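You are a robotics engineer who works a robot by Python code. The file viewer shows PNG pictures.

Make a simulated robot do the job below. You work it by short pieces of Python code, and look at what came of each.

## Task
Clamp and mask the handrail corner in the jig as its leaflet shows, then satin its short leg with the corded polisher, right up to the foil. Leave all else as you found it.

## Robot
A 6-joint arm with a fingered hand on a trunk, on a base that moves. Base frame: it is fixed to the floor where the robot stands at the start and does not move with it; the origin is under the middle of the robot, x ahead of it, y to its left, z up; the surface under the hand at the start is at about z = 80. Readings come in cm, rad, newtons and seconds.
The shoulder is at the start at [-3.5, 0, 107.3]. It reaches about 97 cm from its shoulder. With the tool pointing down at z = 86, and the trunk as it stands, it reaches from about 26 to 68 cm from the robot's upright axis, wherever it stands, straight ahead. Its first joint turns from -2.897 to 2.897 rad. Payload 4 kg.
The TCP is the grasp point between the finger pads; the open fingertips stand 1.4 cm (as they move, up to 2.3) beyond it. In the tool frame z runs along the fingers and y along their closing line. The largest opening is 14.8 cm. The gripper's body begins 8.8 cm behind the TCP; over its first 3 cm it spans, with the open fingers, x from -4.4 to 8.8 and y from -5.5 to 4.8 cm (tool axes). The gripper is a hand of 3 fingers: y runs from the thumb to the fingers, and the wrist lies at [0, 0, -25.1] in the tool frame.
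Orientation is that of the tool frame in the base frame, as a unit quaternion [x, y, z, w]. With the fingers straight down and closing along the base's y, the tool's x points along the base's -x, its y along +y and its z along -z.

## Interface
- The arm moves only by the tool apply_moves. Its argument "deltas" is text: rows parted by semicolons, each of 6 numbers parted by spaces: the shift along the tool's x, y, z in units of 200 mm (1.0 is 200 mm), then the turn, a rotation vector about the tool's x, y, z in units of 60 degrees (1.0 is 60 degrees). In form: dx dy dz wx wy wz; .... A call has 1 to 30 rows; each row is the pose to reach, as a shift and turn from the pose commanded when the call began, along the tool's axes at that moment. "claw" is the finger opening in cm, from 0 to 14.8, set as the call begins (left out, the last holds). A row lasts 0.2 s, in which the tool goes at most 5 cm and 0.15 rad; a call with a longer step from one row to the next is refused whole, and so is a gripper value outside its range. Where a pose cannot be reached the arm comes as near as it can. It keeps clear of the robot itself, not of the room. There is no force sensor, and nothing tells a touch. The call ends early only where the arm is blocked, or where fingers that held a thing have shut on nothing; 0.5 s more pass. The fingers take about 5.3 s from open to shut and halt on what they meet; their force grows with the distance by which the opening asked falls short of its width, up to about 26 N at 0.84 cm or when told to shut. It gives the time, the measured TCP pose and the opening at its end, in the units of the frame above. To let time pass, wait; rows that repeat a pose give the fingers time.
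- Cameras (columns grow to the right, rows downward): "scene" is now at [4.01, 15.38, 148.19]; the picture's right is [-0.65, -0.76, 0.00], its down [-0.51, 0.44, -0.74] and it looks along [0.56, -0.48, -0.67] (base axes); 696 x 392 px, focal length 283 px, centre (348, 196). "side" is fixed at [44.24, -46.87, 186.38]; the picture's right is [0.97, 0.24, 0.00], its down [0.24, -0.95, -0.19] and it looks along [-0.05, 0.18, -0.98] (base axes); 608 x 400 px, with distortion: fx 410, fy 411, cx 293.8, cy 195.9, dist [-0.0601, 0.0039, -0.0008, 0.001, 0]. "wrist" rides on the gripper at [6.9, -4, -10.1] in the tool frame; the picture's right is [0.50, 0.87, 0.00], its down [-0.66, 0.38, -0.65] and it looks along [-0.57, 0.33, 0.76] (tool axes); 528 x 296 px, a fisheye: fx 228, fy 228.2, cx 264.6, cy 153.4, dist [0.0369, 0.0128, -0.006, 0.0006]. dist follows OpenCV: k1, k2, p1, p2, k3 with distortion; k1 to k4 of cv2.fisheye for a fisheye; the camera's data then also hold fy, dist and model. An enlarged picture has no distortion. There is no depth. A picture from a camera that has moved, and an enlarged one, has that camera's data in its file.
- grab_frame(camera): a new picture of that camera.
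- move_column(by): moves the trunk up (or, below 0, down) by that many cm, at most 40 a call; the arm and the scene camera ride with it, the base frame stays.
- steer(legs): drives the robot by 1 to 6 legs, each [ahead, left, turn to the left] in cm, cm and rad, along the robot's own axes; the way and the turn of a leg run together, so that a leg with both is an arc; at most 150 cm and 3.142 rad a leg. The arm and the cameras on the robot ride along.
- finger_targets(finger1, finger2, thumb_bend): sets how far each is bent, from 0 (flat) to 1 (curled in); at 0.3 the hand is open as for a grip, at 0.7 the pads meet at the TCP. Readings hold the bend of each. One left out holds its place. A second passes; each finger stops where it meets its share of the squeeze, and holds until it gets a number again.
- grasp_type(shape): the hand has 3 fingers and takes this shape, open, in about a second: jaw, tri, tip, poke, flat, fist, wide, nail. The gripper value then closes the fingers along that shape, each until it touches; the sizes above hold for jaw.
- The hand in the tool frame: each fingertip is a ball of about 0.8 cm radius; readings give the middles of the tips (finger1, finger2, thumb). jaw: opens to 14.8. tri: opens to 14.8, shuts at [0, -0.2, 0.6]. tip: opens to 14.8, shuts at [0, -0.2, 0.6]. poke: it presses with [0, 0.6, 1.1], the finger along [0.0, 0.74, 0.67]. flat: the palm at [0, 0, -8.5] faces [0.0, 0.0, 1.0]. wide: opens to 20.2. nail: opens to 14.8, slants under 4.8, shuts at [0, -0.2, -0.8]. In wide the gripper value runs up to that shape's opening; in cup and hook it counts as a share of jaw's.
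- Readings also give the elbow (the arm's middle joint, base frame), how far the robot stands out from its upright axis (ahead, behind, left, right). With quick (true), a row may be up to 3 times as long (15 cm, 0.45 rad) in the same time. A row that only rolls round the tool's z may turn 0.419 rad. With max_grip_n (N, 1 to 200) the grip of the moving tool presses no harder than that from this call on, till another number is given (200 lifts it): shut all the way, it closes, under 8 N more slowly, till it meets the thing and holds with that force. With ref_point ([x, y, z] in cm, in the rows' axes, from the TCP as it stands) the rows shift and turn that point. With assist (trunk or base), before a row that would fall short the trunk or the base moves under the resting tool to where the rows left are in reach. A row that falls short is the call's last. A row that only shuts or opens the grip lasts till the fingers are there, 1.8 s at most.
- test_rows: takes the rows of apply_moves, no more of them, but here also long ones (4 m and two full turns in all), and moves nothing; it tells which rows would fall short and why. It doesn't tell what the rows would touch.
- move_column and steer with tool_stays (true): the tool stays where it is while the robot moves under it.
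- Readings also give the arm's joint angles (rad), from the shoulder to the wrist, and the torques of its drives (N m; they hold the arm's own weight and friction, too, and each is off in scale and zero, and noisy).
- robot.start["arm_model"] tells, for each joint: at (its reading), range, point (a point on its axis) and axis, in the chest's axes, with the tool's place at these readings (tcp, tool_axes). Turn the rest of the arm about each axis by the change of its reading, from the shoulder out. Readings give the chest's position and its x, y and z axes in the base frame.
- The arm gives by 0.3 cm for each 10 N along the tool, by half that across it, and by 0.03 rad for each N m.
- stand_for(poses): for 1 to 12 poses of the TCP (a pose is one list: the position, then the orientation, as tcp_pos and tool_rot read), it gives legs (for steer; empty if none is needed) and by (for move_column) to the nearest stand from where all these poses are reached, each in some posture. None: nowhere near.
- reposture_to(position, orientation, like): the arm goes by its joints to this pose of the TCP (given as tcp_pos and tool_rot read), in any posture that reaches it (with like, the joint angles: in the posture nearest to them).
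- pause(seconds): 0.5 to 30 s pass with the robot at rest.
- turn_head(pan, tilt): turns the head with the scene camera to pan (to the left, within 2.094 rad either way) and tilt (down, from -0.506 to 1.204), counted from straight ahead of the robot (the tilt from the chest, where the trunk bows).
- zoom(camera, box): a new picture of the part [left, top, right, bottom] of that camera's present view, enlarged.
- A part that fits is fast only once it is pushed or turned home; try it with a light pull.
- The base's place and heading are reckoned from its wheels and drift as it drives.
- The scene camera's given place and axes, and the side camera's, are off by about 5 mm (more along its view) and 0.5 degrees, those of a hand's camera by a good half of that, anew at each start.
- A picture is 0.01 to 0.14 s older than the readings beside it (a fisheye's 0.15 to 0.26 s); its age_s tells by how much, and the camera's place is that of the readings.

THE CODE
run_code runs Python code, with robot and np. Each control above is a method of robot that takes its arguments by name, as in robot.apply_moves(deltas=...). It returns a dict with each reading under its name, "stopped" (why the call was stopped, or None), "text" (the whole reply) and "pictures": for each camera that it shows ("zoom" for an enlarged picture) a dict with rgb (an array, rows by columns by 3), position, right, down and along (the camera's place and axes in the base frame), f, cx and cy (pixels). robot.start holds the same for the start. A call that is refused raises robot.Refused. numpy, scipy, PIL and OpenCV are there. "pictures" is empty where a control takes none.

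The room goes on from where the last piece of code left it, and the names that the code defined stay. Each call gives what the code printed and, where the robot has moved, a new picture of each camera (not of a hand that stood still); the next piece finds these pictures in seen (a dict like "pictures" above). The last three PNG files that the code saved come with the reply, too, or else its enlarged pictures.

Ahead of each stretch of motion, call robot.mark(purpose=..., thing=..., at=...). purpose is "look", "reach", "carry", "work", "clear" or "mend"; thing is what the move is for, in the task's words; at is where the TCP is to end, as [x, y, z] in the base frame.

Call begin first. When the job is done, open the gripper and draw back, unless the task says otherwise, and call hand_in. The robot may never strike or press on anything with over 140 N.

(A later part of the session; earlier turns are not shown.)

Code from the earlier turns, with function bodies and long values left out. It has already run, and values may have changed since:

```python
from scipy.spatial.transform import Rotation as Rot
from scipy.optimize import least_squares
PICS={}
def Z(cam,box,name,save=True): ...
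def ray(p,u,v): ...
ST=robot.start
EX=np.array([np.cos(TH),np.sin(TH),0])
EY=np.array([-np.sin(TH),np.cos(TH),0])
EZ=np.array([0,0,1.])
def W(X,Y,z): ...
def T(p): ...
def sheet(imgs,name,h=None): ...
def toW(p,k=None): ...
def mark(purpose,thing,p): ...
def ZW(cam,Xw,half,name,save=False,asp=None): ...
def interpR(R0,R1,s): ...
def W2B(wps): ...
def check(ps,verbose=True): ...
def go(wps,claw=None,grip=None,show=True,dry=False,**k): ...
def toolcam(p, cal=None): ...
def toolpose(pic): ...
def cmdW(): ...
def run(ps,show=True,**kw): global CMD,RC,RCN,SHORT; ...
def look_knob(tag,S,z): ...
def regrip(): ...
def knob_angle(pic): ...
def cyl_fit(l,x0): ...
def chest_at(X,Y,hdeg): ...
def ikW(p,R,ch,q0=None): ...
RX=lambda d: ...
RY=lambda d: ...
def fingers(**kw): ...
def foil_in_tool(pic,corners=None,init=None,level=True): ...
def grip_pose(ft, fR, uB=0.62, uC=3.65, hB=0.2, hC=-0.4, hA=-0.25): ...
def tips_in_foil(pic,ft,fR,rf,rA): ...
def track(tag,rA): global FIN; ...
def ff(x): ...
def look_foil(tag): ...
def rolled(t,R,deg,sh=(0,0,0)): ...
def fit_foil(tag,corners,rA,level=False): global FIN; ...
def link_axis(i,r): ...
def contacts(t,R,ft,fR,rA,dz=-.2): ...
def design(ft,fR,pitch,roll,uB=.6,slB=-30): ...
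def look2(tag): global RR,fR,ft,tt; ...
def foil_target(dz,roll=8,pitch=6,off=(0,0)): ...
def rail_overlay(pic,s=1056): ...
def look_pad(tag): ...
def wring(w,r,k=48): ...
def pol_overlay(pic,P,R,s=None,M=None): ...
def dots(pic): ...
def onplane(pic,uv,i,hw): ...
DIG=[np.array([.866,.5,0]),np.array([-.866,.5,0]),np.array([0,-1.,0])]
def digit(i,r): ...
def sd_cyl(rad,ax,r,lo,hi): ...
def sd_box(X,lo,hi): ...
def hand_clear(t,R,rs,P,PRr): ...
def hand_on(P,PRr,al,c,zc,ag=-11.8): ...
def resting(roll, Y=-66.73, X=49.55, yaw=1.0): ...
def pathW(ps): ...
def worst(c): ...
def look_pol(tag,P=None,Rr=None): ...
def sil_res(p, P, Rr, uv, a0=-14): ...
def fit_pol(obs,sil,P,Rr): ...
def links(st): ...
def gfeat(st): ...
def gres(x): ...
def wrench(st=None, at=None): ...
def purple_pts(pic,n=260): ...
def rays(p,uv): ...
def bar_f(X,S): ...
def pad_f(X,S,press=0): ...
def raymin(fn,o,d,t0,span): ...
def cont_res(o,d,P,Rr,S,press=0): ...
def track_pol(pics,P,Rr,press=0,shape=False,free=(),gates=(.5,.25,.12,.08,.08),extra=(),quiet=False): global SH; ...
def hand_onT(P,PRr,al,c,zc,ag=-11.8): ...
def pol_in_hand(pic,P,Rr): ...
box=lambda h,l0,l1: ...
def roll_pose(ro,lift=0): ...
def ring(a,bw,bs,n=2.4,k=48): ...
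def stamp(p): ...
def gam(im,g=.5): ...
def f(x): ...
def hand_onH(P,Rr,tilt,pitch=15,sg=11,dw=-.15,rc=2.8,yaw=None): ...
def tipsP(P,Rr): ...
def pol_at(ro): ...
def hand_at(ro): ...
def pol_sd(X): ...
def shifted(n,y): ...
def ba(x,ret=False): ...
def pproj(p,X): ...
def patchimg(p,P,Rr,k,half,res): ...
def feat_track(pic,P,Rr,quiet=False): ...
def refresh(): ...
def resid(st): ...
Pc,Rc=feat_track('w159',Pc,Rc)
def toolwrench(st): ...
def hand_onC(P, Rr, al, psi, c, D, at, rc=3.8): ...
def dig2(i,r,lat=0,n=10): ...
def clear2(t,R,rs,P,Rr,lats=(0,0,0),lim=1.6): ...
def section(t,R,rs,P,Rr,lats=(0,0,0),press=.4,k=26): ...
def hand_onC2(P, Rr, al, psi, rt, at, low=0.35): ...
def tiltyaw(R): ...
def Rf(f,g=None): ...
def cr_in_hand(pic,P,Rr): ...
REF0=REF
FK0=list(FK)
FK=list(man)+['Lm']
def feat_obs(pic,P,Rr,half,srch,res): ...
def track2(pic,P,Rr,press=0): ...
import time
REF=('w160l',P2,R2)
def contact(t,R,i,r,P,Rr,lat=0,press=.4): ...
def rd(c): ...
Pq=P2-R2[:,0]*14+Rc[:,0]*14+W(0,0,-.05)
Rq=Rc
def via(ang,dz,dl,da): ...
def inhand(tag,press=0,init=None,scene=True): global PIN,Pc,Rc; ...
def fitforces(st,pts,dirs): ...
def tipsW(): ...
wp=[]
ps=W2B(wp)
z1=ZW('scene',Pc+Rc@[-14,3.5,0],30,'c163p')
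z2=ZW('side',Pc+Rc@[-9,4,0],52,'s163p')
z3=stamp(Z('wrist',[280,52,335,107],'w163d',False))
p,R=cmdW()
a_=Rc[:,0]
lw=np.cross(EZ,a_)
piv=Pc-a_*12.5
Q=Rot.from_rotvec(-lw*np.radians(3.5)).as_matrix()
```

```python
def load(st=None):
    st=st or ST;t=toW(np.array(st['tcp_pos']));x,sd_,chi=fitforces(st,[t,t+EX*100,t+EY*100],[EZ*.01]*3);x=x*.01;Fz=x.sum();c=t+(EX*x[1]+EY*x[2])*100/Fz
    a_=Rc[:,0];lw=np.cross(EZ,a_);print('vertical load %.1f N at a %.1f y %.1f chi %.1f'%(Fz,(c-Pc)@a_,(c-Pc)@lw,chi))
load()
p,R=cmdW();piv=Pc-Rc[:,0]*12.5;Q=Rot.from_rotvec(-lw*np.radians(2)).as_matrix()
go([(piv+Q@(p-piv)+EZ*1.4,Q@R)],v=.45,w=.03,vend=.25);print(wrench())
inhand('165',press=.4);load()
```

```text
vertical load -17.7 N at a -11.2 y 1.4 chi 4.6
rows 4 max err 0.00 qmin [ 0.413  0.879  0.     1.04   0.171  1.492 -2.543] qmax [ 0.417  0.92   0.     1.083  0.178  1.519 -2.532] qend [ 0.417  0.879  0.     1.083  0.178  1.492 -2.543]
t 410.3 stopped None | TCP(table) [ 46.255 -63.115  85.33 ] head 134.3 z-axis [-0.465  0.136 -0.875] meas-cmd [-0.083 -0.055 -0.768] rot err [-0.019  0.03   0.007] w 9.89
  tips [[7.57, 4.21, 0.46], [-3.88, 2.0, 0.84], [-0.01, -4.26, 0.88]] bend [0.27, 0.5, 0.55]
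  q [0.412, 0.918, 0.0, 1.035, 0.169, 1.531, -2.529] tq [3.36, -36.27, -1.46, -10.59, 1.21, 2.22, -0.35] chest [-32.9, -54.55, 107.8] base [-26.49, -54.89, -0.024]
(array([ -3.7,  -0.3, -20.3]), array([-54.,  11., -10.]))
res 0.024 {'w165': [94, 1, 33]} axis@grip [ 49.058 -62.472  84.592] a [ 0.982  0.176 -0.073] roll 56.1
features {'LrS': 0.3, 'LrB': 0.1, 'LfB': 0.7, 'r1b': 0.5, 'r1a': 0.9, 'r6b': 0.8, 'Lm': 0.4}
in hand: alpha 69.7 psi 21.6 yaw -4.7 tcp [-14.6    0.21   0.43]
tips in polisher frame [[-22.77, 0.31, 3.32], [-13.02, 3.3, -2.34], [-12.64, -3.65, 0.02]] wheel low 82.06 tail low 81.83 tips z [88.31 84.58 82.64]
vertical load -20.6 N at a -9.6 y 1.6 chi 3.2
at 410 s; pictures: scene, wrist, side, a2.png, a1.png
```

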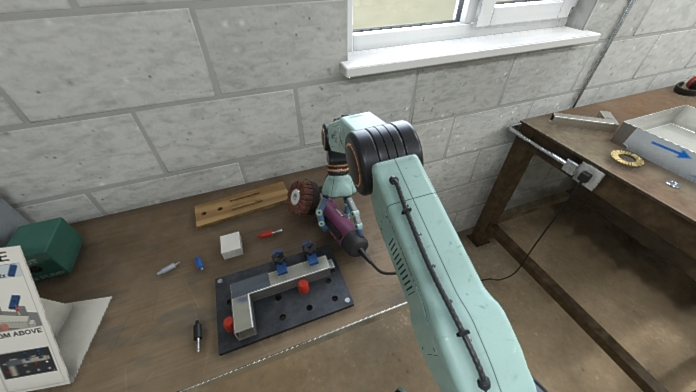

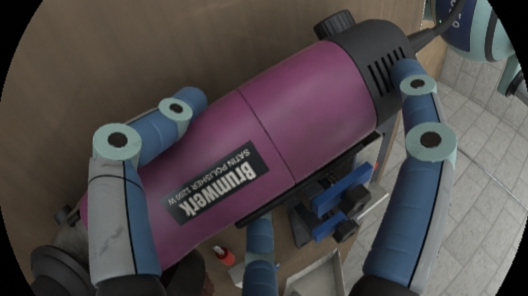

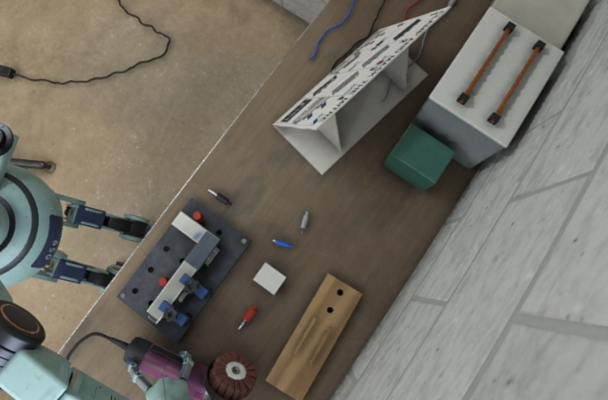

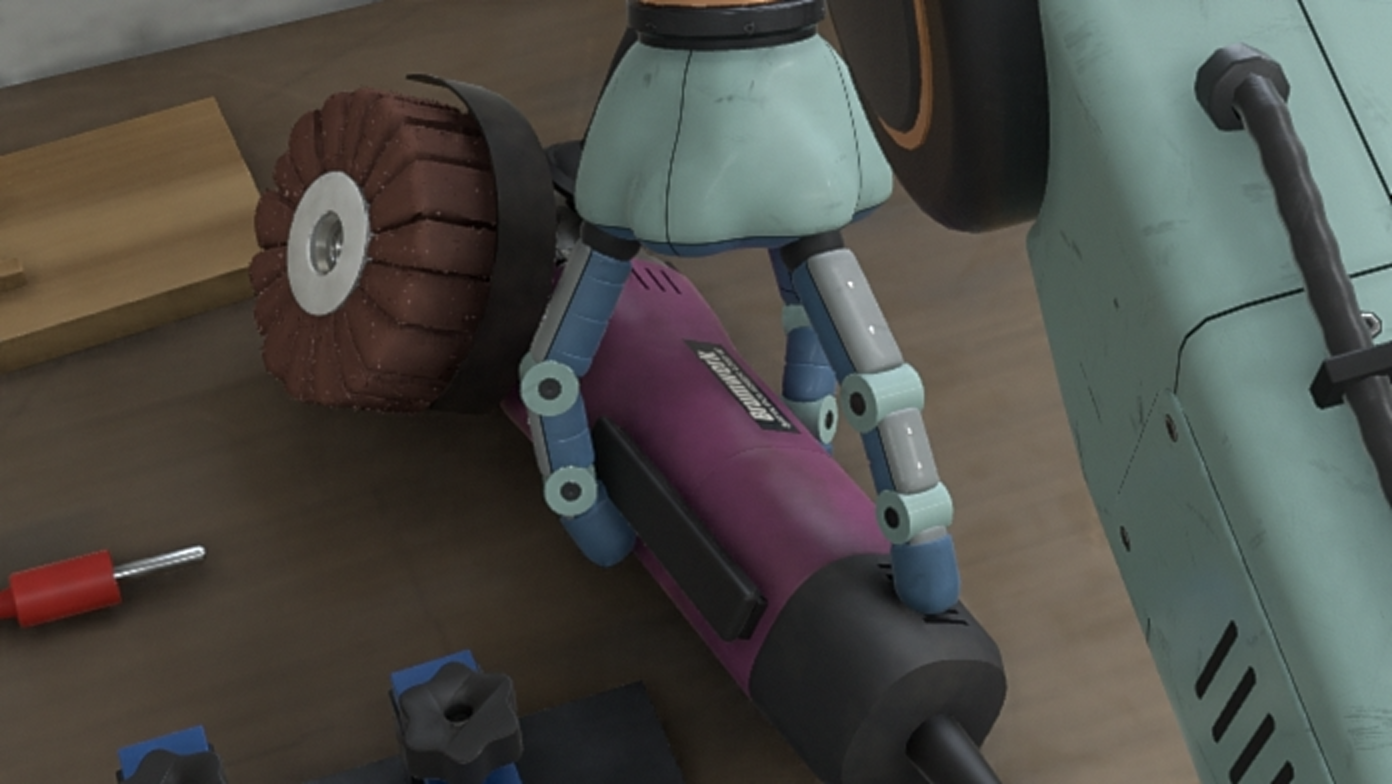

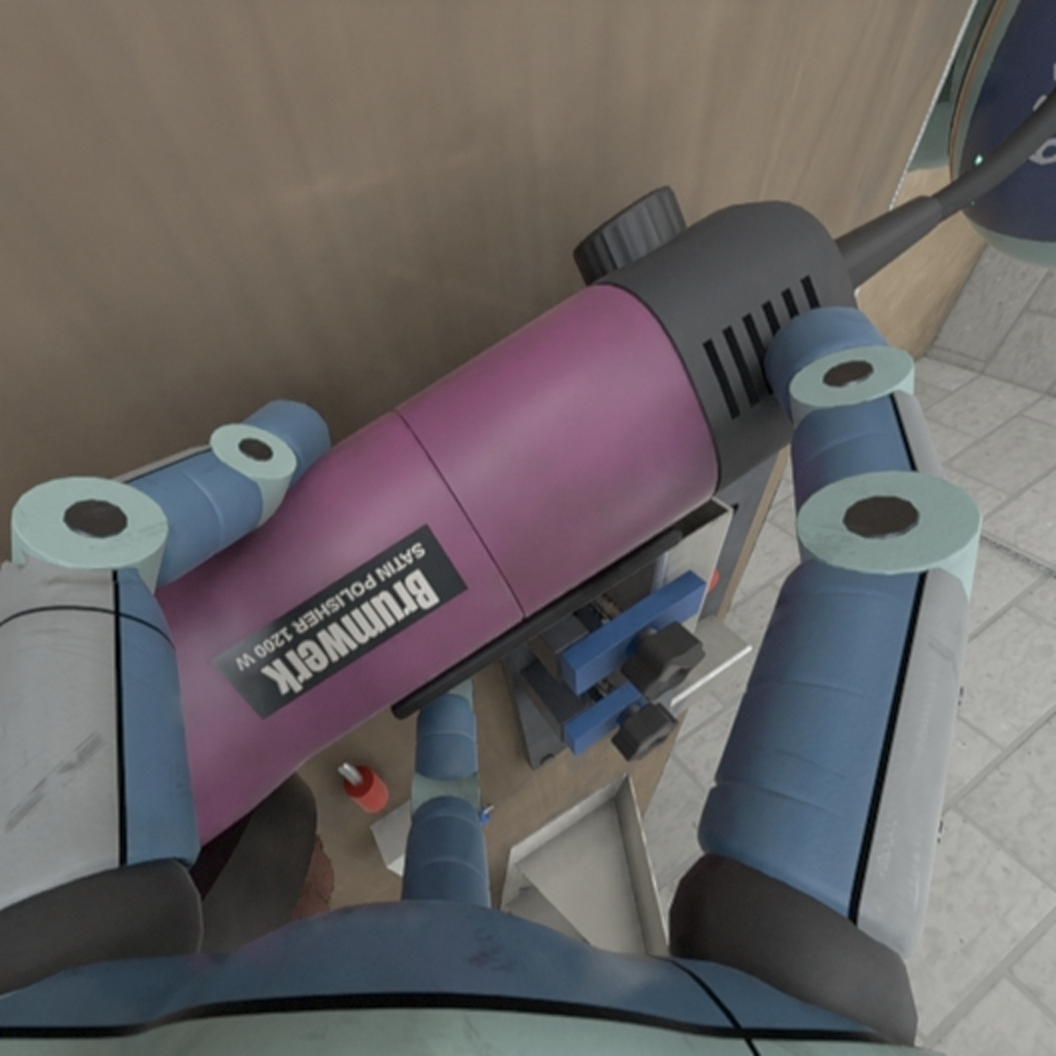

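```python
fingers(finger2=.8,thumb_bend=.8);print(wrench())
inhand('166',press=.4);load()
```

```text
t 411.3 stopped None | TCP(table) [ 46.405 -63.143  85.39 ] head 134.3 z-axis [-0.453  0.14  -0.88 ] meas-cmd [ 0.067 -0.083 -0.708] rot err [-0.012  0.019  0.008] w 9.88
  tips [[7.42, 4.43, 0.42], [-3.95, 2.18, 0.88], [0.03, -4.21, 1.2]] bend [0.26, 0.5, 0.59]
  q [0.412, 0.909, 0.0, 1.047, 0.171, 1.517, -2.531] tq [2.73, -35.19, -1.44, -8.83, 1.17, 2.36, -0.28] chest [-32.91, -54.56, 107.8] base [-26.49, -54.89, -0.024]
(array([  4.5,  -1.8, -19. ]), array([-23., 155.,   4.]))
res 0.017 {'w166': [95, 0, 31]} axis@grip [ 48.97  -62.312  84.734] a [ 0.983  0.167 -0.072] roll 54.6
features {'LrS': 0.6, 'LrB': 0.1, 'r1b': 0.5, 'r1a': 1.3, 'r6b': 1.0, 'Lm': 0.7}
in hand: alpha 67.8 psi 21.1 yaw -5.3 tcp [-14.47   0.16   0.57]
tips in polisher frame [[-22.65, 0.52, 3.35], [-12.97, 3.36, -2.38], [-12.63, -3.77, 0.02]] wheel low 82.40 tail low 81.89 tips z [88.54 84.83 82.63]
vertical load -18.7 N at a -11.5 y 2.1 chi 8.6
at 411 s; pictures: scene, wrist, side, a2.png, a1.png
```

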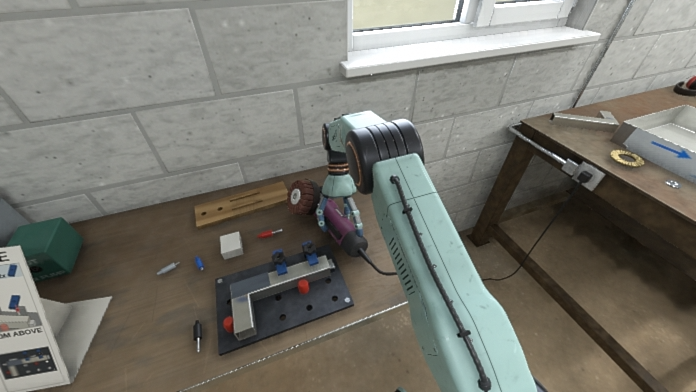

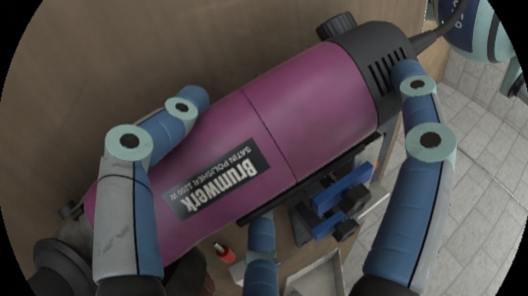

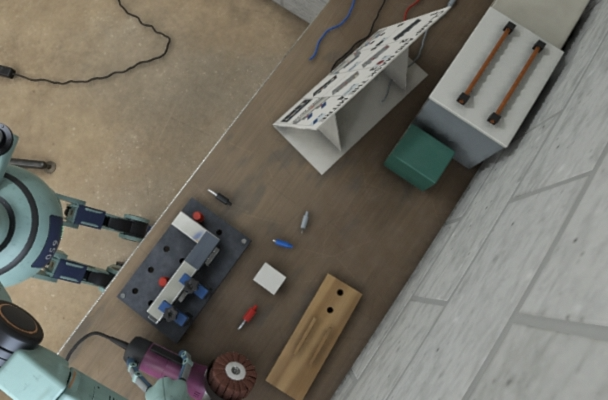

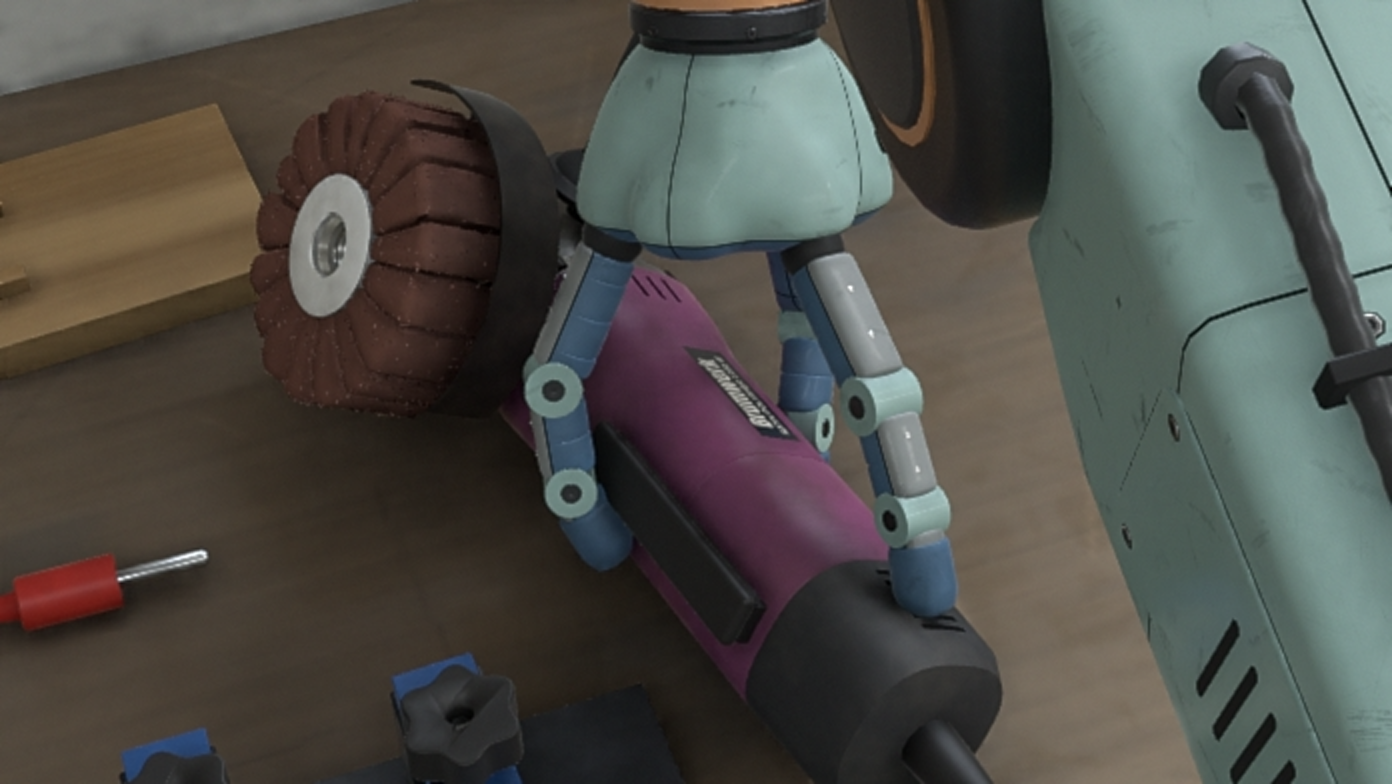

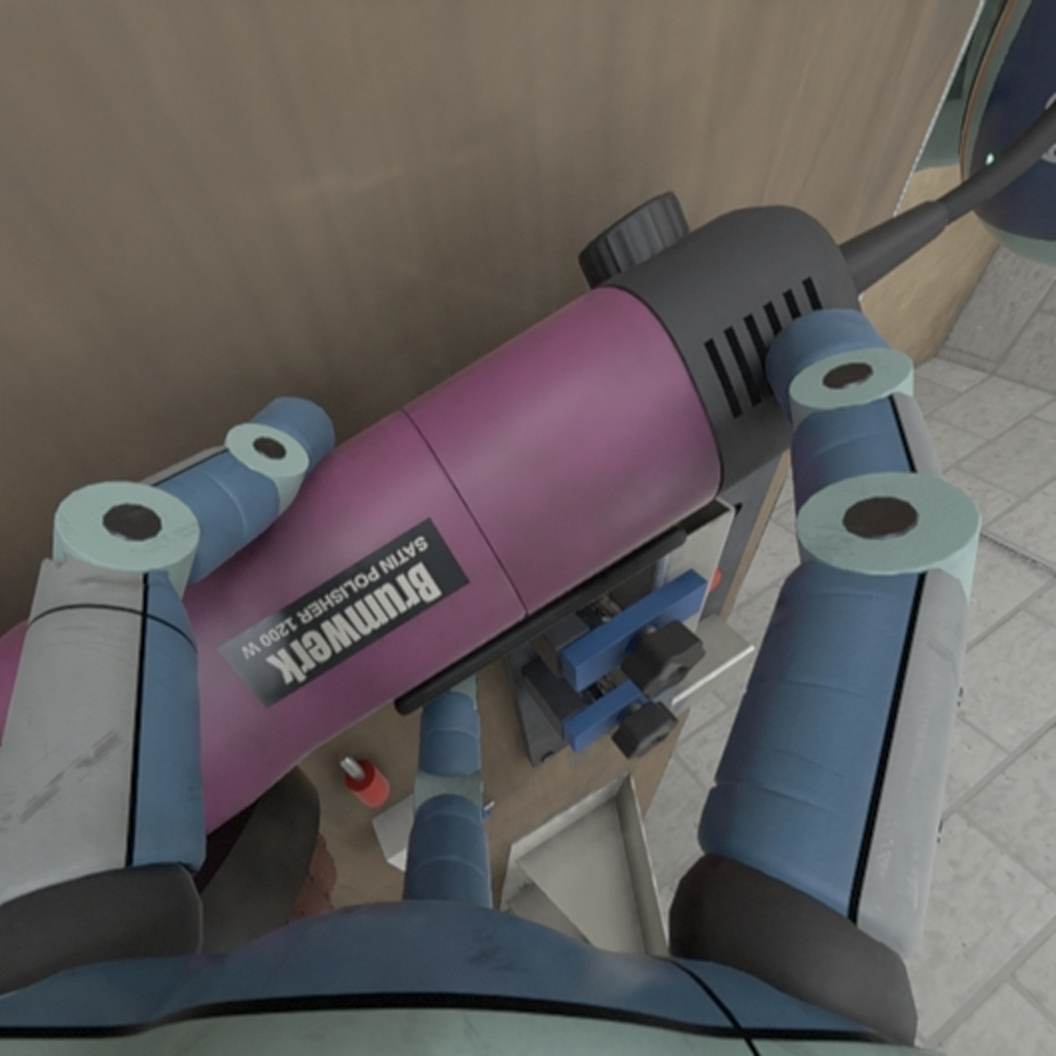

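```python
TH={'w160':((30,518),(67,379)),'w152':((3,517),(122,402)),'w145':((-3,517),(164,421)),'w147':((57,517),(240,451)),'w150':((202,535),(354,496)),
'w153':((35,516),(175,417)),'w155':((61,516),(215,434)),'w156':((87,518),(240,441)),'w158':((148,523),(298,464)),'w161':((64,517),(236,446)),'w162':((61,517),(251,459)),'w163':((106,519),(277,462)),'w164':((100,519),(261,453)),'w165':((96,518),(255,449)),'w166':((132,522),(268,447)),'w148':((220,538),(373,504)),'w149':((187,530),(355,503)),'w143':((15,516),(200,437)),'w144':((32,517),(216,444))}
def onx(pic,uv,x):
    o,d=ray(toolcam(pic),uv[0]/2-.25,uv[1]/2-.25);q=o+d*(x-o[0])/d[0];return np.array([-q[1],q[2]])
KK={}
for n,(k2,k1) in TH.items():
    st=PICS[n]['st'];tp=st['fingertips'][2];A=onx(n,k2,1.0);B=onx(n,k1,.88);C=np.array([-tp[1],tp[2]]);KK[n]=(A,B,C)
    an=lambda u,v:np.degrees(np.arctan2(u[0]-v[0],v[1]-u[1]))
    print(n,st['bend'][2],'K2',A.round(2),'K1',B.round(2),'tip',C,'L %.2f %.2f'%(np.linalg.norm(A-B),np.linalg.norm(B-C)),'slants %.0f %.0f'%(an(A,B),an(B,C)))
try:
    import mujoco;print('mujoco',mujoco.__version__)
except Exception as e: print(e)
```

```text
w160 0.3 K2 [ 6.67 -5.02] K1 [ 7.97 -1.78] tip [8.22 0.65] L 3.49 2.44 slants -22 -6
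w152 0.38 K2 [ 6.89 -5.14] K1 [ 7.12 -1.75] tip [7.03 0.57] L 3.40 2.32 slants -4 2
w145 0.42 K2 [ 6.94 -5.17] K1 [ 6.41 -1.77] tip [5.82 0.58] L 3.44 2.42 slants 9 14
w147 0.51 K2 [ 6.45 -4.85] K1 [ 5.08 -1.68] tip [4.32 0.63] L 3.46 2.43 slants 23 18
w150 0.66 K2 [ 4.84 -4.23] K1 [ 2.76 -1.51] tip [1.57 0.58] L 3.42 2.41 slants 37 30
w153 0.39 K2 [ 6.65 -4.96] K1 [ 6.33 -1.52] tip [5.46 0.78] L 3.46 2.45 slants 5 21
w155 0.4 K2 [ 6.43 -4.81] K1 [ 5.61 -1.5 ] tip [4.9  0.81] L 3.41 2.41 slants 14 17
w156 0.4 K2 [ 6.18 -4.69] K1 [ 5.18 -1.37] tip [4.38 0.9 ] L 3.47 2.41 slants 17 19
w158 0.61 K2 [ 5.54 -4.38] K1 [ 4.03 -1.28] tip [3.1  0.98] L 3.45 2.44 slants 26 22
w161 0.51 K2 [ 6.39 -4.81] K1 [ 5.19 -1.58] tip [4.03 0.51] L 3.45 2.39 slants 20 29
w162 0.51 K2 [ 6.42 -4.83] K1 [ 4.84 -1.77] tip [3.55 0.24] L 3.44 2.39 slants 27 33
w163 0.56 K2 [ 5.99 -4.59] K1 [ 4.4  -1.51] tip [3.55 0.71] L 3.46 2.38 slants 27 21
w164 0.56 K2 [ 6.05 -4.63] K1 [ 4.74 -1.45] tip [4.1  0.87] L 3.43 2.41 slants 22 15
w165 0.55 K2 [ 6.1  -4.63] K1 [ 4.87 -1.41] tip [4.26 0.88] L 3.45 2.37 slants 21 15
w166 0.59 K2 [ 5.71 -4.47] K1 [ 4.69 -1.16] tip [4.21 1.2 ] L 3.47 2.41 slants 17 11
w148 0.67 K2 [ 4.6  -4.16] K1 [ 2.33 -1.5 ] tip [0.95 0.35] L 3.49 2.31 slants 40 37
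w149 0.64 K2 [ 5.05 -4.24] K1 [ 2.71 -1.72] tip [1.32 0.16] L 3.44 2.34 slants 43 36
w143 0.46 K2 [ 6.81 -5.06] K1 [ 5.78 -1.78] tip [5.28 0.62] L 3.44 2.45 slants 17 12
w144 0.47 K2 [ 6.66 -4.99] K1 [ 5.49 -1.78] tip [4.74 0.52] L 3.42 2.42 slants 20 18
mujoco 3.10.0
at 411 s; pictures: none, as the robot has not moved
```

```python
PV=np.array([3.5,-9.7]);L1,L2,L3=5.69,3.45,2.41
def jang(n):
    A,B,C=KK[n];an=lambda u,v:np.arctan2(u[0]-v[0],v[1]-u[1]);t1,t2,t3=an(PV,A),an(A,B),an(B,C);return np.array([t1,t2-t1,t3-t2])
NOM=['w160','w152','w145','w147','w150'];QN=np.array([jang(n) for n in NOM]);QN=np.vstack([QN[:4],(QN[3]+QN[4])/2+[0,.035,0],QN[4],QN[4]+[.25,-.2,0]])
def chain(q):
    t=np.cumsum(q);P=[PV]
    for L,x in zip((L1,L2,L3),t): P.append(P[-1]+L*np.array([-np.sin(x),np.cos(x)]))
    return np.array(P)
qw=least_squares(lambda q:np.r_[chain(q)[3]-[10.9,-1.2],(q[2]-.15)],QN[0]).x;QN=np.vstack([qw,QN])
RNOM=np.array([chain(q)[3][0] for q in QN]);print(np.degrees(QN).round(0),np.array([chain(q)[3] for q in QN]).round(2))
def qpath(r): return np.array([np.interp(-r,-RNOM,QN[:,j]) for j in range(3)])
def dig2(i,r,lat=0,n=10):
    Pt=chain(qpath(r))[::-1];rad=[.76,.82,.92,1.05];out=[];e=np.cross([0,0,1],DIG[i])
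    for j in range(3):
        for f in np.linspace(0,1,n+1)[:-1]:
            q=Pt[j]*(1-f)+Pt[j+1]*f;out.append(np.r_[DIG[i]*q[0]+[0,0,q[1]]+e*lat*(q[1]+9.7)/10.3,rad[j]*(1-f)+rad[j+1]*f])
    return np.array(out)
class Model:
    def __init__(s,mu=.4,mup=None,Wt=24,com=(-8.1,1.9,.4),share=20,t2=1.45,prop=None):
        s.share=share;mup=mup or mu;V=[]
        for i in range(3):
            for th in np.linspace(0,2*np.pi,12,endpoint=False):
                for z in (-8.7,-11.3): V.append(DIG[i]*3.3+[1.5*np.cos(th),1.5*np.sin(th),z])
        V+=[[2.7*np.cos(th),2.7*np.sin(th),-15.3] for th in np.linspace(0,2*np.pi,12,endpoint=False)]
        f=lambda v:' '.join('%.5f'%(x/100) for x in np.ravel(v));fg=''; act=''
        for i in range(3):
            az=np.arctan2(DIG[i][1],DIG[i][0]);lat='' if i==2 else f'<joint name="l{i}" axis="-1 0 0"/>'
            fg+=f'''<body pos="{f(DIG[i]*PV[0]+[0,0,PV[1]])}" euler="0 0 {az}" gravcomp="1">{lat}<joint name="a{i}" axis="0 -1 0"/><geom class="h" name="p{i}" fromto="0 0 0 0 0 {L1/100}" size=".0097"/>
            <body pos="0 0 {L1/100}" gravcomp="1"><joint name="b{i}" axis="0 -1 0" range="-.1 2"/><geom class="h" name="m{i}" fromto="0 0 0 0 0 {L2/100}" size=".0086"/>
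            <body pos="0 0 {L2/100}" gravcomp="1"><joint name="c{i}" axis="0 -1 0" range="-.11 2"/><geom class="h" name="d{i}" fromto="0 0 0 0 0 {L3/100}" size=".0077"/><site name="t{i}" pos="0 0 {L3/100}"/></body></body></body>'''
            act+=f'<position joint="a{i}" kp="35" forcerange="-3 3"/><position joint="b{i}" kp="6" forcerange="-{t2} {t2}"/><position joint="c{i}" kp="3" forcerange="-.8 .8"/>'
        act+='<position joint="l0" kp="14" forcerange="-2.2 2.2"/><position joint="l1" kp="14" forcerange="-2.2 2.2"/>'
        xml=f'''<mujoco><compiler angle="radian"/><option timestep="0.001" cone="elliptic" impratio="20" integrator="implicitfast" noslip_iterations="2"/>
        <default><joint damping=".12" armature=".002"/><geom friction="{mu} .002 .0001" solref=".005 1" solimp=".95 .99 .001" contype="1" conaffinity="6"/><default class="h"><geom type="capsule" contype="2" conaffinity="5" density="2500"/></default></default>
        <asset><mesh name="palm" vertex="{f(V)}"/></asset><worldbody><geom name="bench" type="plane" size="2 2 .1" pos="0 0 .8" contype="4" conaffinity="3" friction=".4"/>{prop or ''}
        <body name="mo" mocap="true"/><body name="hand" gravcomp="1"><freejoint/><inertial pos="0 0 0" mass="20" diaginertia=".5 .5 .5"/><geom class="h" name="palm" type="mesh" mesh="palm"/><geom class="h" name="wrist" fromto="0 0 -.16 0 0 -.25" size=".028"/><geom class="h" name="cam" type="sphere" pos=".075 -.0435 -.109" size=".016"/>{fg}</body>
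        <body name="pol"><freejoint/><inertial pos="{f(com)}" mass="{Wt/9.81}" diaginertia=".004 .013 .014"/>
        <geom name="barrel" type="capsule" fromto="-.228 0 0 -.05 0 0" size=".029"/><geom name="neck" type="capsule" fromto="-.05 0 0 -.045 0 0" size=".033"/><geom name="head" type="sphere" pos="-.005 0 0" size=".037"/>
        <geom name="wheel" type="cylinder" fromto="0 .047 0 0 .087 0" size=".053"/><geom name="handle" type="capsule" fromto="-.004 -.005 .03 -.004 -.005 .128" size=".016"/><geom name="flange" type="cylinder" fromto="-.004 -.005 .036 -.004 -.005 .048" size=".024"/>
        <body><joint name="pad" type="slide" axis="0 -1 0" range="0 .004" stiffness="900" springref="-.0027" damping="5" armature=".3"/><geom name="paddle" type="box" pos="-.1528 .033 0" size=".0472 .006 .009" mass=".02" friction="{mup}"/></body></body>
        </worldbody><equality><weld body1="mo" body2="hand" solref=".01 1" solimp=".99 .999 .001"/></equality><actuator>{act}</actuator></mujoco>'''
        s.m=mujoco.MjModel.from_xml_string(xml);s.d=mujoco.MjData(s.m);s.hb=s.m.body('hand').id;s.pb=s.m.body('pol').id;s.ext=None
    def place(s,hand,pol,rs):
        m,d=s.m,s.d;qq=lambda R:np.roll(Rot.from_matrix(R).as_quat(),1);d.qpos[:3]=hand[0]/100;d.qpos[3:7]=qq(hand[1]);a=m.jnt_qposadr[m.body_jntadr[s.pb]];d.qpos[a:a+3]=pol[0]/100;d.qpos[a+3:a+7]=qq(pol[1])
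        s.u=np.array(rs,float);s.num=s.u.copy();s.h=hand
        for i in range(3):
            for n,x in zip('abc',qpath(rs[i])): d.joint(n+str(i)).qpos[0]=x
    def forces(s):
        out={};f6=np.zeros(6)
        for k in range(s.d.ncon):
            c=s.d.contact[k];mujoco.mj_contactForce(s.m,s.d,k,f6);key=tuple(sorted((s.m.geom(c.geom1).name,s.m.geom(c.geom2).name),key=len))
            if f6[0]>.05: o=out.setdefault(key,np.zeros(2));o+=[f6[0],np.hypot(f6[1],f6[2])]
        return out
    def step(s,T_,to=None):
        m,d=s.m,s.d;h0=s.h;to=to or h0;n=int(T_*100)
        for k in range(n):
            f=(k+1)/n;f=f*f*(3-2*f);d.mocap_pos[0]=(h0[0]*(1-f)+to[0]*f)/100;d.mocap_quat[0]=np.roll(Rot.from_matrix(interpR(h0[1],to[1],f)).as_quat(),1);F=s.forces()
            for i in range(3):
                fi=sum(v[0] for kk,v in F.items() if kk[0][1:]==str(i))
                if s.u[i]>s.num[i] and fi<s.share: s.u[i]=max(s.num[i],s.u[i]-.03)
                elif s.u[i]<s.num[i]: s.u[i]=min(s.num[i],s.u[i]+.03)
                d.ctrl[3*i:3*i+3]=qpath(s.u[i])
            if s.ext: s.ext(s,f)
            mujoco.mj_step(m,d,10)
        s.h=to
    def pol(s): return s.d.xpos[s.pb]*100,s.d.xmat[s.pb].reshape(3,3).copy()
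    def show(s,tag=''):
        P,Rr=s.pol();u=-Rr.T@s.h[1][:,2];tp=np.array([s.d.site('t%d'%i).xpos*100 for i in range(3)]);tt=(tp-s.h[0])@s.h[1]
        print(tag,'headz %.2f roll %.0f al %.0f psi %.1f pad %.2f'%(P[2],np.degrees(np.arctan2(Rr[2,2],Rr[2,1])),np.degrees(np.arctan2(u[2],u[1])),np.degrees(np.arcsin(u[0])),s.d.joint('pad').qpos[0]*100),((tp-P)@Rr).round(1).tolist(),'r',[round(float(tt[i]@DIG[i]),2) for i in range(3)],'z',tt[:,2].round(1).tolist());print('     ',{'-'.join(k):'%.0f/%.2f'%(v[0],v[1]/v[0]) for k,v in s.forces().items()})
t0=time.time()
for mu in [.35,.55,.8]:
    M=Model(mu=mu);M.place(toolpose('w161'),(Pq+W(-.1,-.05,-.1),Rq),[8.2,6.9,4.1]);M.step(.3);M.num[1:]=[2.69,3.26-.6];M.step(1.5);print('mu',mu)
    for n in ['w163','w164','w165']: M.step(1,toolpose(n));M.step(.3);M.show(n)
print(time.time()-t0)
```

```text
[[-53.  21.   9.]
 [-34.  12.  16.]
 [-37.  33.   6.]
 [-37.  46.   5.]
 [-31.  55.  -5.]
 [-23.  55.  -6.]
 [-14.  51.  -8.]
 [  1.  40.  -8.]] [[10.9  -1.2 ]
 [ 8.22  0.61]
 [ 7.04  0.72]
 [ 5.83  0.58]
 [ 4.33  0.61]
 [ 2.78  0.63]
 [ 1.56  0.66]
 [-0.08  0.66]]
mu 0.35
w163 headz 83.71 roll 68 al 83 psi 30.4 pad 0.47 [[-21.9, 0.5, 3.6], [-13.2, 3.7, -2.4], [-13.3, -3.5, -1.4]] r [8.3, 4.41, 3.78] z [0.6, 1.0, 1.0]
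      {'d2-bench': '7/0.34', 'head-bench': '7/0.05', 'd0-barrel': '2/0.33', 'd1-paddle': '21/0.35', 'd2-barrel': '24/0.08'}
w164 headz 83.82 roll 74 al 90 psi 26.2 pad 0.47 [[-22.3, 0.6, 3.6], [-13.3, 4.1, -1.3], [-13.2, -3.4, -1.5]] r [8.3, 4.17, 4.37] z [0.6, 1.1, 1.1]
      {'bench-wheel': '6/0.28', 'd0-barrel': '3/0.35', 'd1-paddle': '18/0.35', 'd2-barrel': '24/0.20'}
w165 headz 84.49 roll 81 al 97 psi 24.4 pad 0.47 [[-22.3, 0.2, 3.7], [-13.4, 4.2, -0.4], [-13.1, -3.3, -1.5]] r [8.25, 4.12, 4.39] z [0.6, 1.0, 1.1]
      {'bench-wheel': '8/0.28', 'd0-barrel': '1/0.35', 'd1-paddle': '17/0.35', 'd2-barrel': '22/0.23'}
mu 0.55
w163 headz 83.71 roll 65 al 79 psi 30.7 pad 0.47 [[-21.8, 0.5, 3.6], [-13.0, 3.5, -2.6], [-13.2, -3.5, -1.2]] r [8.2, 4.52, 3.76] z [0.6, 1.0, 1.0]
      {'d2-bench': '5/0.55', 'head-bench': '7/0.24', 'm1-paddle': '5/0.55', 'd1-paddle': '16/0.50', 'd2-barrel': '25/0.27'}
w164 headz 83.70 roll 73 al 89 psi 26.0 pad 0.47 [[-22.2, 0.6, 3.6], [-13.2, 4.1, -1.4], [-13.1, -3.5, -1.3]] r [8.28, 4.27, 4.32] z [0.6, 1.1, 1.1]
      {'head-bench': '2/0.27', 'bench-wheel': '3/0.55', 'd0-barrel': '4/0.55', 'd1-paddle': '19/0.55', 'd2-barrel': '23/0.15'}
w165 headz 84.28 roll 79 al 95 psi 23.9 pad 0.47 [[-22.4, 0.3, 3.7], [-13.3, 4.2, -0.6], [-13.1, -3.4, -1.4]] r [8.27, 4.18, 4.45] z [0.6, 1.1, 1.1]
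      {'bench-wheel': '6/0.55', 'd0-barrel': '3/0.55', 'd1-paddle': '16/0.55', 'd2-barrel': '23/0.25'}
mu 0.8
w163 headz 83.71 roll 67 al 81 psi 30.5 pad 0.48 [[-21.9, 0.5, 3.6], [-13.0, 3.6, -2.7], [-13.4, -3.5, -1.3]] r [8.24, 4.6, 3.75] z [0.6, 1.0, 1.0]
      {'d2-bench': '11/0.38', 'head-bench': '3/0.80', 'd0-barrel': '4/0.77', 'm1-paddle': '12/0.80', 'd1-paddle': '10/0.77', 'd2-barrel': '30/0.35'}
w164 headz 85.01 roll 65 al 80 psi 29.7 pad 0.46 [[-22.1, 0.5, 3.6], [-13.0, 3.5, -2.6], [-13.3, -3.6, -1.3]] r [8.28, 4.44, 4.02] z [0.6, 1.0, 1.1]
      {'d0-barrel': '7/0.78', 'd1-paddle': '21/0.75', 'd2-barrel': '24/0.60'}
w165 headz 86.38 roll 65 al 80 psi 29.7 pad 0.46 [[-22.1, 0.5, 3.6], [-13.0, 3.5, -2.6], [-13.3, -3.6, -1.3]] r [8.29, 4.44, 4.01] z [0.6, 1.0, 1.1]
      {'d0-barrel': '7/0.78', 'd1-paddle': '21/0.74', 'd2-barrel': '24/0.61'}
2.1664793491363525
at 411 s; pictures: none, as the robot has not moved
```

```python
def handload(M):
    F=M.forces();return sum(v[0] for k,v in F.items() if 'bench' in k and k[0] not in('d0','d1','d2'))
def brief(M):
    P,Rr=M.pol();u=-Rr.T@M.h[1][:,2];tp=np.array([M.d.site('t%d'%i).xpos*100 for i in range(3)])
    return 'hz %.1f al %.0f psi %.0f s %s load %.1f'%(P[2],np.degrees(np.arctan2(u[2],u[1])),np.degrees(np.arcsin(u[0])),((tp-P)@Rr)[:,2].round(1).tolist(),M.m.body_mass[M.pb]*9.81-handload(M))
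REFsave,FKsave=REF,FK;REF,FK=REF0,FK0
P157,R157=resting(72.5,Y=-62.8,X=48.9,yaw=7.9);REF,FK=REFsave,FKsave
print('real cradle 164: al 77 psi 26 s [3.4,-2.5,-1.07] load 17.7 | 165: al 70 psi 21.6 s [3.3,-2.3,0] load 20 | T: al 101 psi -8 s [.64,-.94,.78] load 17.3')
for Wt,com in [(22,(-8.9,2,.4)),(25,(-7.9,2,.4)),(28,(-7,1.6,.4))]:
  for mu,mup in [(.35,1.),(.5,1.),(.6,.6),(.7,.7),(.8,.8),(1.,1.)]:
    for share in [14,20]:
        M=Model(mu=mu,mup=mup,Wt=Wt,com=com,share=share);M.place(toolpose('w161'),(Pq+W(-.1,-.05,-.1),Rq),[7.9,6.9,4.1]);M.step(.3);M.num[1:]=[2.69,2.7];M.step(1.5);o=[]
        for n in ['w163','w164','w165']: M.step(1,toolpose(n));M.step(.3);o.append(brief(M))
        M=Model(mu=mu,mup=mup,Wt=Wt,com=com,share=share);M.place(toolpose('w157'),(P157,R157),[6.9,6.9,6.9]);M.step(.3);M.num[2]=0;M.step(2);M.step(1.2,toolpose('w158'));M.step(.3)
        print(Wt,mu,mup,share,'|',o[1],'|',o[2],'| T',brief(M))
```

```text
real cradle 164: al 77 psi 26 s [3.4,-2.5,-1.07] load 17.7 | 165: al 70 psi 21.6 s [3.3,-2.3,0] load 20 | T: al 101 psi -8 s [.64,-.94,.78] load 17.3
22 0.35 1.0 14 | hz 83.7 al 67 psi 27 s [3.6, -2.7, -0.1] load 20.0 | hz 83.7 al 57 psi 23 s [3.6, -2.6, 1.0] load 18.7 | T hz 83.7 al 98 psi -8 s [0.8, -0.8, 0.5] load 17.9
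22 0.35 1.0 20 | hz 85.1 al 79 psi 30 s [3.6, -2.7, -1.3] load 22.0 | hz 86.5 al 79 psi 30 s [3.6, -2.7, -1.3] load 22.0 | T hz 83.7 al 95 psi -8 s [0.8, -0.8, -0.2] load 18.4
22 0.5 1.0 14 | hz 83.7 al 69 psi 27 s [3.6, -2.7, -0.2] load 22.0 | hz 83.7 al 60 psi 23 s [3.6, -2.6, 0.8] load 20.3 | T hz 83.7 al 99 psi -7 s [0.7, -0.8, 0.7] load 19.3
22 0.5 1.0 20 | hz 85.1 al 81 psi 30 s [3.5, -2.7, -1.3] load 22.0 | hz 86.5 al 81 psi 30 s [3.5, -2.7, -1.3] load 22.0 | T hz 85.5 al 100 psi -0 s [-0.8, -0.8, -0.2] load 22.0
22 0.6 0.6 14 | hz 84.1 al 94 psi 28 s [3.6, -1.1, -1.6] load 17.7 | hz 84.7 al 100 psi 25 s [3.7, -0.3, -1.6] load 17.3 | T hz 85.0 al 117 psi 0 s [-0.9, -0.6, 2.1] load 11.2
22 0.6 0.6 20 | hz 84.1 al 92 psi 28 s [3.6, -1.2, -1.6] load 19.0 | hz 84.7 al 99 psi 25 s [3.7, -0.4, -1.7] load 17.9 | T hz 85.3 al 105 psi -0 s [-0.9, -0.9, 0.5] load 22.0
22 0.7 0.7 14 | hz 84.1 al 94 psi 27 s [3.6, -1.1, -1.6] load 18.6 | hz 84.7 al 100 psi 25 s [3.6, -0.3, -1.7] load 18.1 | T hz 85.0 al 117 psi -0 s [-1.0, -0.8, 1.9] load 14.2
22 0.7 0.7 20 | hz 85.4 al 82 psi 31 s [3.6, -2.6, -1.5] load 22.0 | hz 86.8 al 82 psi 31 s [3.6, -2.6, -1.5] load 22.0 | T hz 85.4 al 103 psi -0 s [-0.9, -0.9, 0.3] load 22.0
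22 0.8 0.8 14 | hz 84.2 al 94 psi 28 s [3.6, -1.1, -1.6] load 19.3 | hz 84.8 al 101 psi 25 s [3.6, -0.3, -1.7] load 19.0 | T hz 85.0 al 117 psi -0 s [-1.0, -0.9, 1.9] load 15.2
22 0.8 0.8 20 | hz 85.5 al 83 psi 31 s [3.6, -2.6, -1.6] load 22.0 | hz 86.9 al 83 psi 31 s [3.6, -2.6, -1.6] load 22.0 | T hz 85.5 al 102 psi -0 s [-0.9, -0.8, 0.1] load 22.0
22 1.0 1.0 14 | hz 85.7 al 83 psi 32 s [3.6, -2.6, -1.6] load 22.0 | hz 87.1 al 83 psi 32 s [3.6, -2.6, -1.6] load 22.0 | T hz 85.5 al 104 psi 0 s [-0.9, -0.8, 0.6] load 22.0
22 1.0 1.0 20 | hz 85.6 al 83 psi 31 s [3.6, -2.6, -1.6] load 22.0 | hz 87.0 al 83 psi 31 s [3.6, -2.6, -1.6] load 22.0 | T hz 85.6 al 100 psi 0 s [-0.9, -0.8, -0.1] load 22.0
25 0.35 1.0 14 | hz 83.7 al 68 psi 27 s [3.6, -2.7, -0.2] load 20.9 | hz 83.7 al 59 psi 23 s [3.7, -2.6, 0.8] load 19.8 | T hz 83.7 al 104 psi -6 s [0.4, -0.9, 1.1] load 17.6
25 0.35 1.0 20 | hz 83.7 al 70 psi 26 s [3.6, -2.7, -0.5] load 22.9 | hz 83.7 al 59 psi 23 s [3.6, -2.6, 0.7] load 21.1 | T hz 83.7 al 96 psi -7 s [0.7, -0.8, -0.2] load 19.3
25 0.5 1.0 14 | hz 83.7 al 70 psi 27 s [3.6, -2.6, -0.3] load 22.6 | hz 83.7 al 61 psi 23 s [3.6, -2.6, 0.7] load 21.7 | T hz 83.7 al 104 psi -6 s [0.4, -0.9, 1.1] load 18.6
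25 0.5 1.0 20 | hz 83.7 al 70 psi 26 s [3.6, -2.7, -0.4] load 24.4 | hz 83.7 al 60 psi 23 s [3.6, -2.6, 0.6] load 23.1 | T hz 83.7 al 96 psi -7 s [0.7, -0.8, -0.2] load 21.1
25 0.6 0.6 14 | hz 84.1 al 94 psi 27 s [3.6, -1.1, -1.6] load 18.7 | hz 84.7 al 99 psi 25 s [3.7, -0.3, -1.6] load 18.2 | T hz 84.4 al 111 psi 0 s [-0.0, 0.2, 2.2] load 4.6
25 0.6 0.6 20 | hz 84.1 al 93 psi 27 s [3.6, -1.2, -1.6] load 20.0 | hz 84.6 al 99 psi 25 s [3.6, -0.4, -1.6] load 18.9 | T hz 84.2 al 109 psi -3 s [-0.3, -1.0, 1.2] load 14.9
25 0.7 0.7 14 | hz 84.1 al 93 psi 27 s [3.6, -1.2, -1.6] load 19.7 | hz 84.6 al 99 psi 25 s [3.6, -0.4, -1.6] load 19.1 | T hz 84.5 al 112 psi -0 s [-0.3, -0.2, 2.1] load 9.7
25 0.7 0.7 20 | hz 84.1 al 93 psi 27 s [3.6, -1.2, -1.6] load 20.9 | hz 84.7 al 99 psi 25 s [3.6, -0.4, -1.7] load 19.7 | T hz 85.0 al 105 psi -1 s [-0.8, -0.9, 0.6] load 25.0
25 0.8 0.8 14 | hz 84.1 al 93 psi 27 s [3.6, -1.2, -1.6] load 20.6 | hz 84.6 al 99 psi 25 s [3.6, -0.4, -1.6] load 20.0 | T hz 84.6 al 113 psi -0 s [-0.5, -0.4, 2.0] load 9.4
25 0.8 0.8 20 | hz 84.1 al 93 psi 28 s [3.6, -1.2, -1.7] load 21.7 | hz 84.7 al 100 psi 25 s [3.6, -0.4, -1.7] load 20.5 | T hz 85.2 al 104 psi -1 s [-0.8, -0.9, 0.4] load 25.0
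25 1.0 1.0 14 | hz 84.2 al 93 psi 28 s [3.6, -1.1, -1.6] load 22.2 | hz 84.7 al 100 psi 26 s [3.7, -0.4, -1.7] load 21.9 | T hz 84.8 al 115 psi 0 s [-0.9, -0.7, 1.8] load 13.7
25 1.0 1.0 20 | hz 85.5 al 83 psi 31 s [3.6, -2.6, -1.6] load 25.0 | hz 86.9 al 83 psi 31 s [3.6, -2.6, -1.6] load 25.0 | T hz 85.4 al 101 psi -0 s [-0.8, -0.8, 0.0] load 25.0
28 0.35 1.0 14 | hz 83.7 al 68 psi 27 s [3.6, -2.7, -0.2] load 20.9 | hz 83.7 al 59 psi 23 s [3.7, -2.6, 0.8] load 19.9 | T hz 83.7 al 104 psi -6 s [0.4, -0.8, 1.1] load 16.4
28 0.35 1.0 20 | hz 83.7 al 69 psi 27 s [3.6, -2.7, -0.4] load 22.9 | hz 83.7 al 58 psi 23 s [3.6, -2.6, 0.8] load 21.1 | T hz 83.7 al 96 psi -7 s [0.7, -0.8, -0.2] load 19.6
28 0.5 1.0 14 | hz 83.7 al 69 psi 27 s [3.6, -2.7, -0.3] load 22.7 | hz 83.7 al 61 psi 23 s [3.6, -2.6, 0.7] load 22.1 | T hz 83.7 al 104 psi -6 s [0.4, -0.9, 1.1] load 18.1
28 0.5 1.0 20 | hz 83.7 al 70 psi 27 s [3.6, -2.7, -0.4] load 24.5 | hz 83.7 al 61 psi 23 s [3.6, -2.6, 0.6] load 23.6 | T hz 83.7 al 96 psi -7 s [0.7, -0.8, -0.2] load 21.7
28 0.6 0.6 14 | hz 83.8 al 90 psi 27 s [3.6, -1.3, -1.3] load 20.7 | hz 84.3 al 95 psi 24 s [3.6, -0.5, -1.3] load 19.1 | T hz 83.8 al 104 psi -5 s [0.3, -0.8, 1.2] load 15.4
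28 0.6 0.6 20 | hz 84.0 al 92 psi 27 s [3.6, -1.2, -1.5] load 21.6 | hz 84.6 al 98 psi 25 s [3.6, -0.4, -1.6] load 20.0 | T hz 83.7 al 104 psi -6 s [0.3, -0.9, 0.9] load 21.1
28 0.7 0.7 14 | hz 84.0 al 93 psi 27 s [3.6, -1.2, -1.5] load 21.3 | hz 84.6 al 98 psi 25 s [3.6, -0.4, -1.6] load 20.4 | T hz 83.8 al 105 psi -5 s [0.3, -0.9, 1.2] load 18.2
28 0.7 0.7 20 | hz 84.0 al 93 psi 27 s [3.6, -1.2, -1.6] load 22.6 | hz 84.6 al 99 psi 25 s [3.6, -0.4, -1.7] load 21.0 | T hz 83.7 al 104 psi -6 s [0.3, -0.9, 0.9] load 23.4
28 0.8 0.8 14 | hz 84.0 al 93 psi 27 s [3.6, -1.2, -1.5] load 22.3 | hz 84.6 al 99 psi 25 s [3.6, -0.4, -1.6] load 21.6 | T hz 83.8 al 105 psi -5 s [0.2, -0.8, 1.2] load 17.9
28 0.8 0.8 20 | hz 84.0 al 92 psi 28 s [3.6, -1.3, -1.6] load 23.8 | hz 84.6 al 98 psi 25 s [3.6, -0.4, -1.7] load 21.9 | T hz 84.5 al 104 psi -3 s [-0.4, -0.8, 0.6] load 28.0
28 1.0 1.0 14 | hz 84.0 al 93 psi 27 s [3.6, -1.2, -1.5] load 24.1 | hz 84.6 al 99 psi 25 s [3.6, -0.4, -1.6] load 23.4 | T hz 83.9 al 106 psi -5 s [0.1, -0.8, 1.3] load 19.1
28 1.0 1.0 20 | hz 85.3 al 82 psi 31 s [3.6, -2.6, -1.5] load 28.0 | hz 86.7 al 82 psi 31 s [3.6, -2.6, -1.5] load 28.0 | T hz 85.1 al 100 psi -1 s [-0.6, -0.7, 0.1] load 28.0
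at 411 s; pictures: none, as the robot has not moved
```

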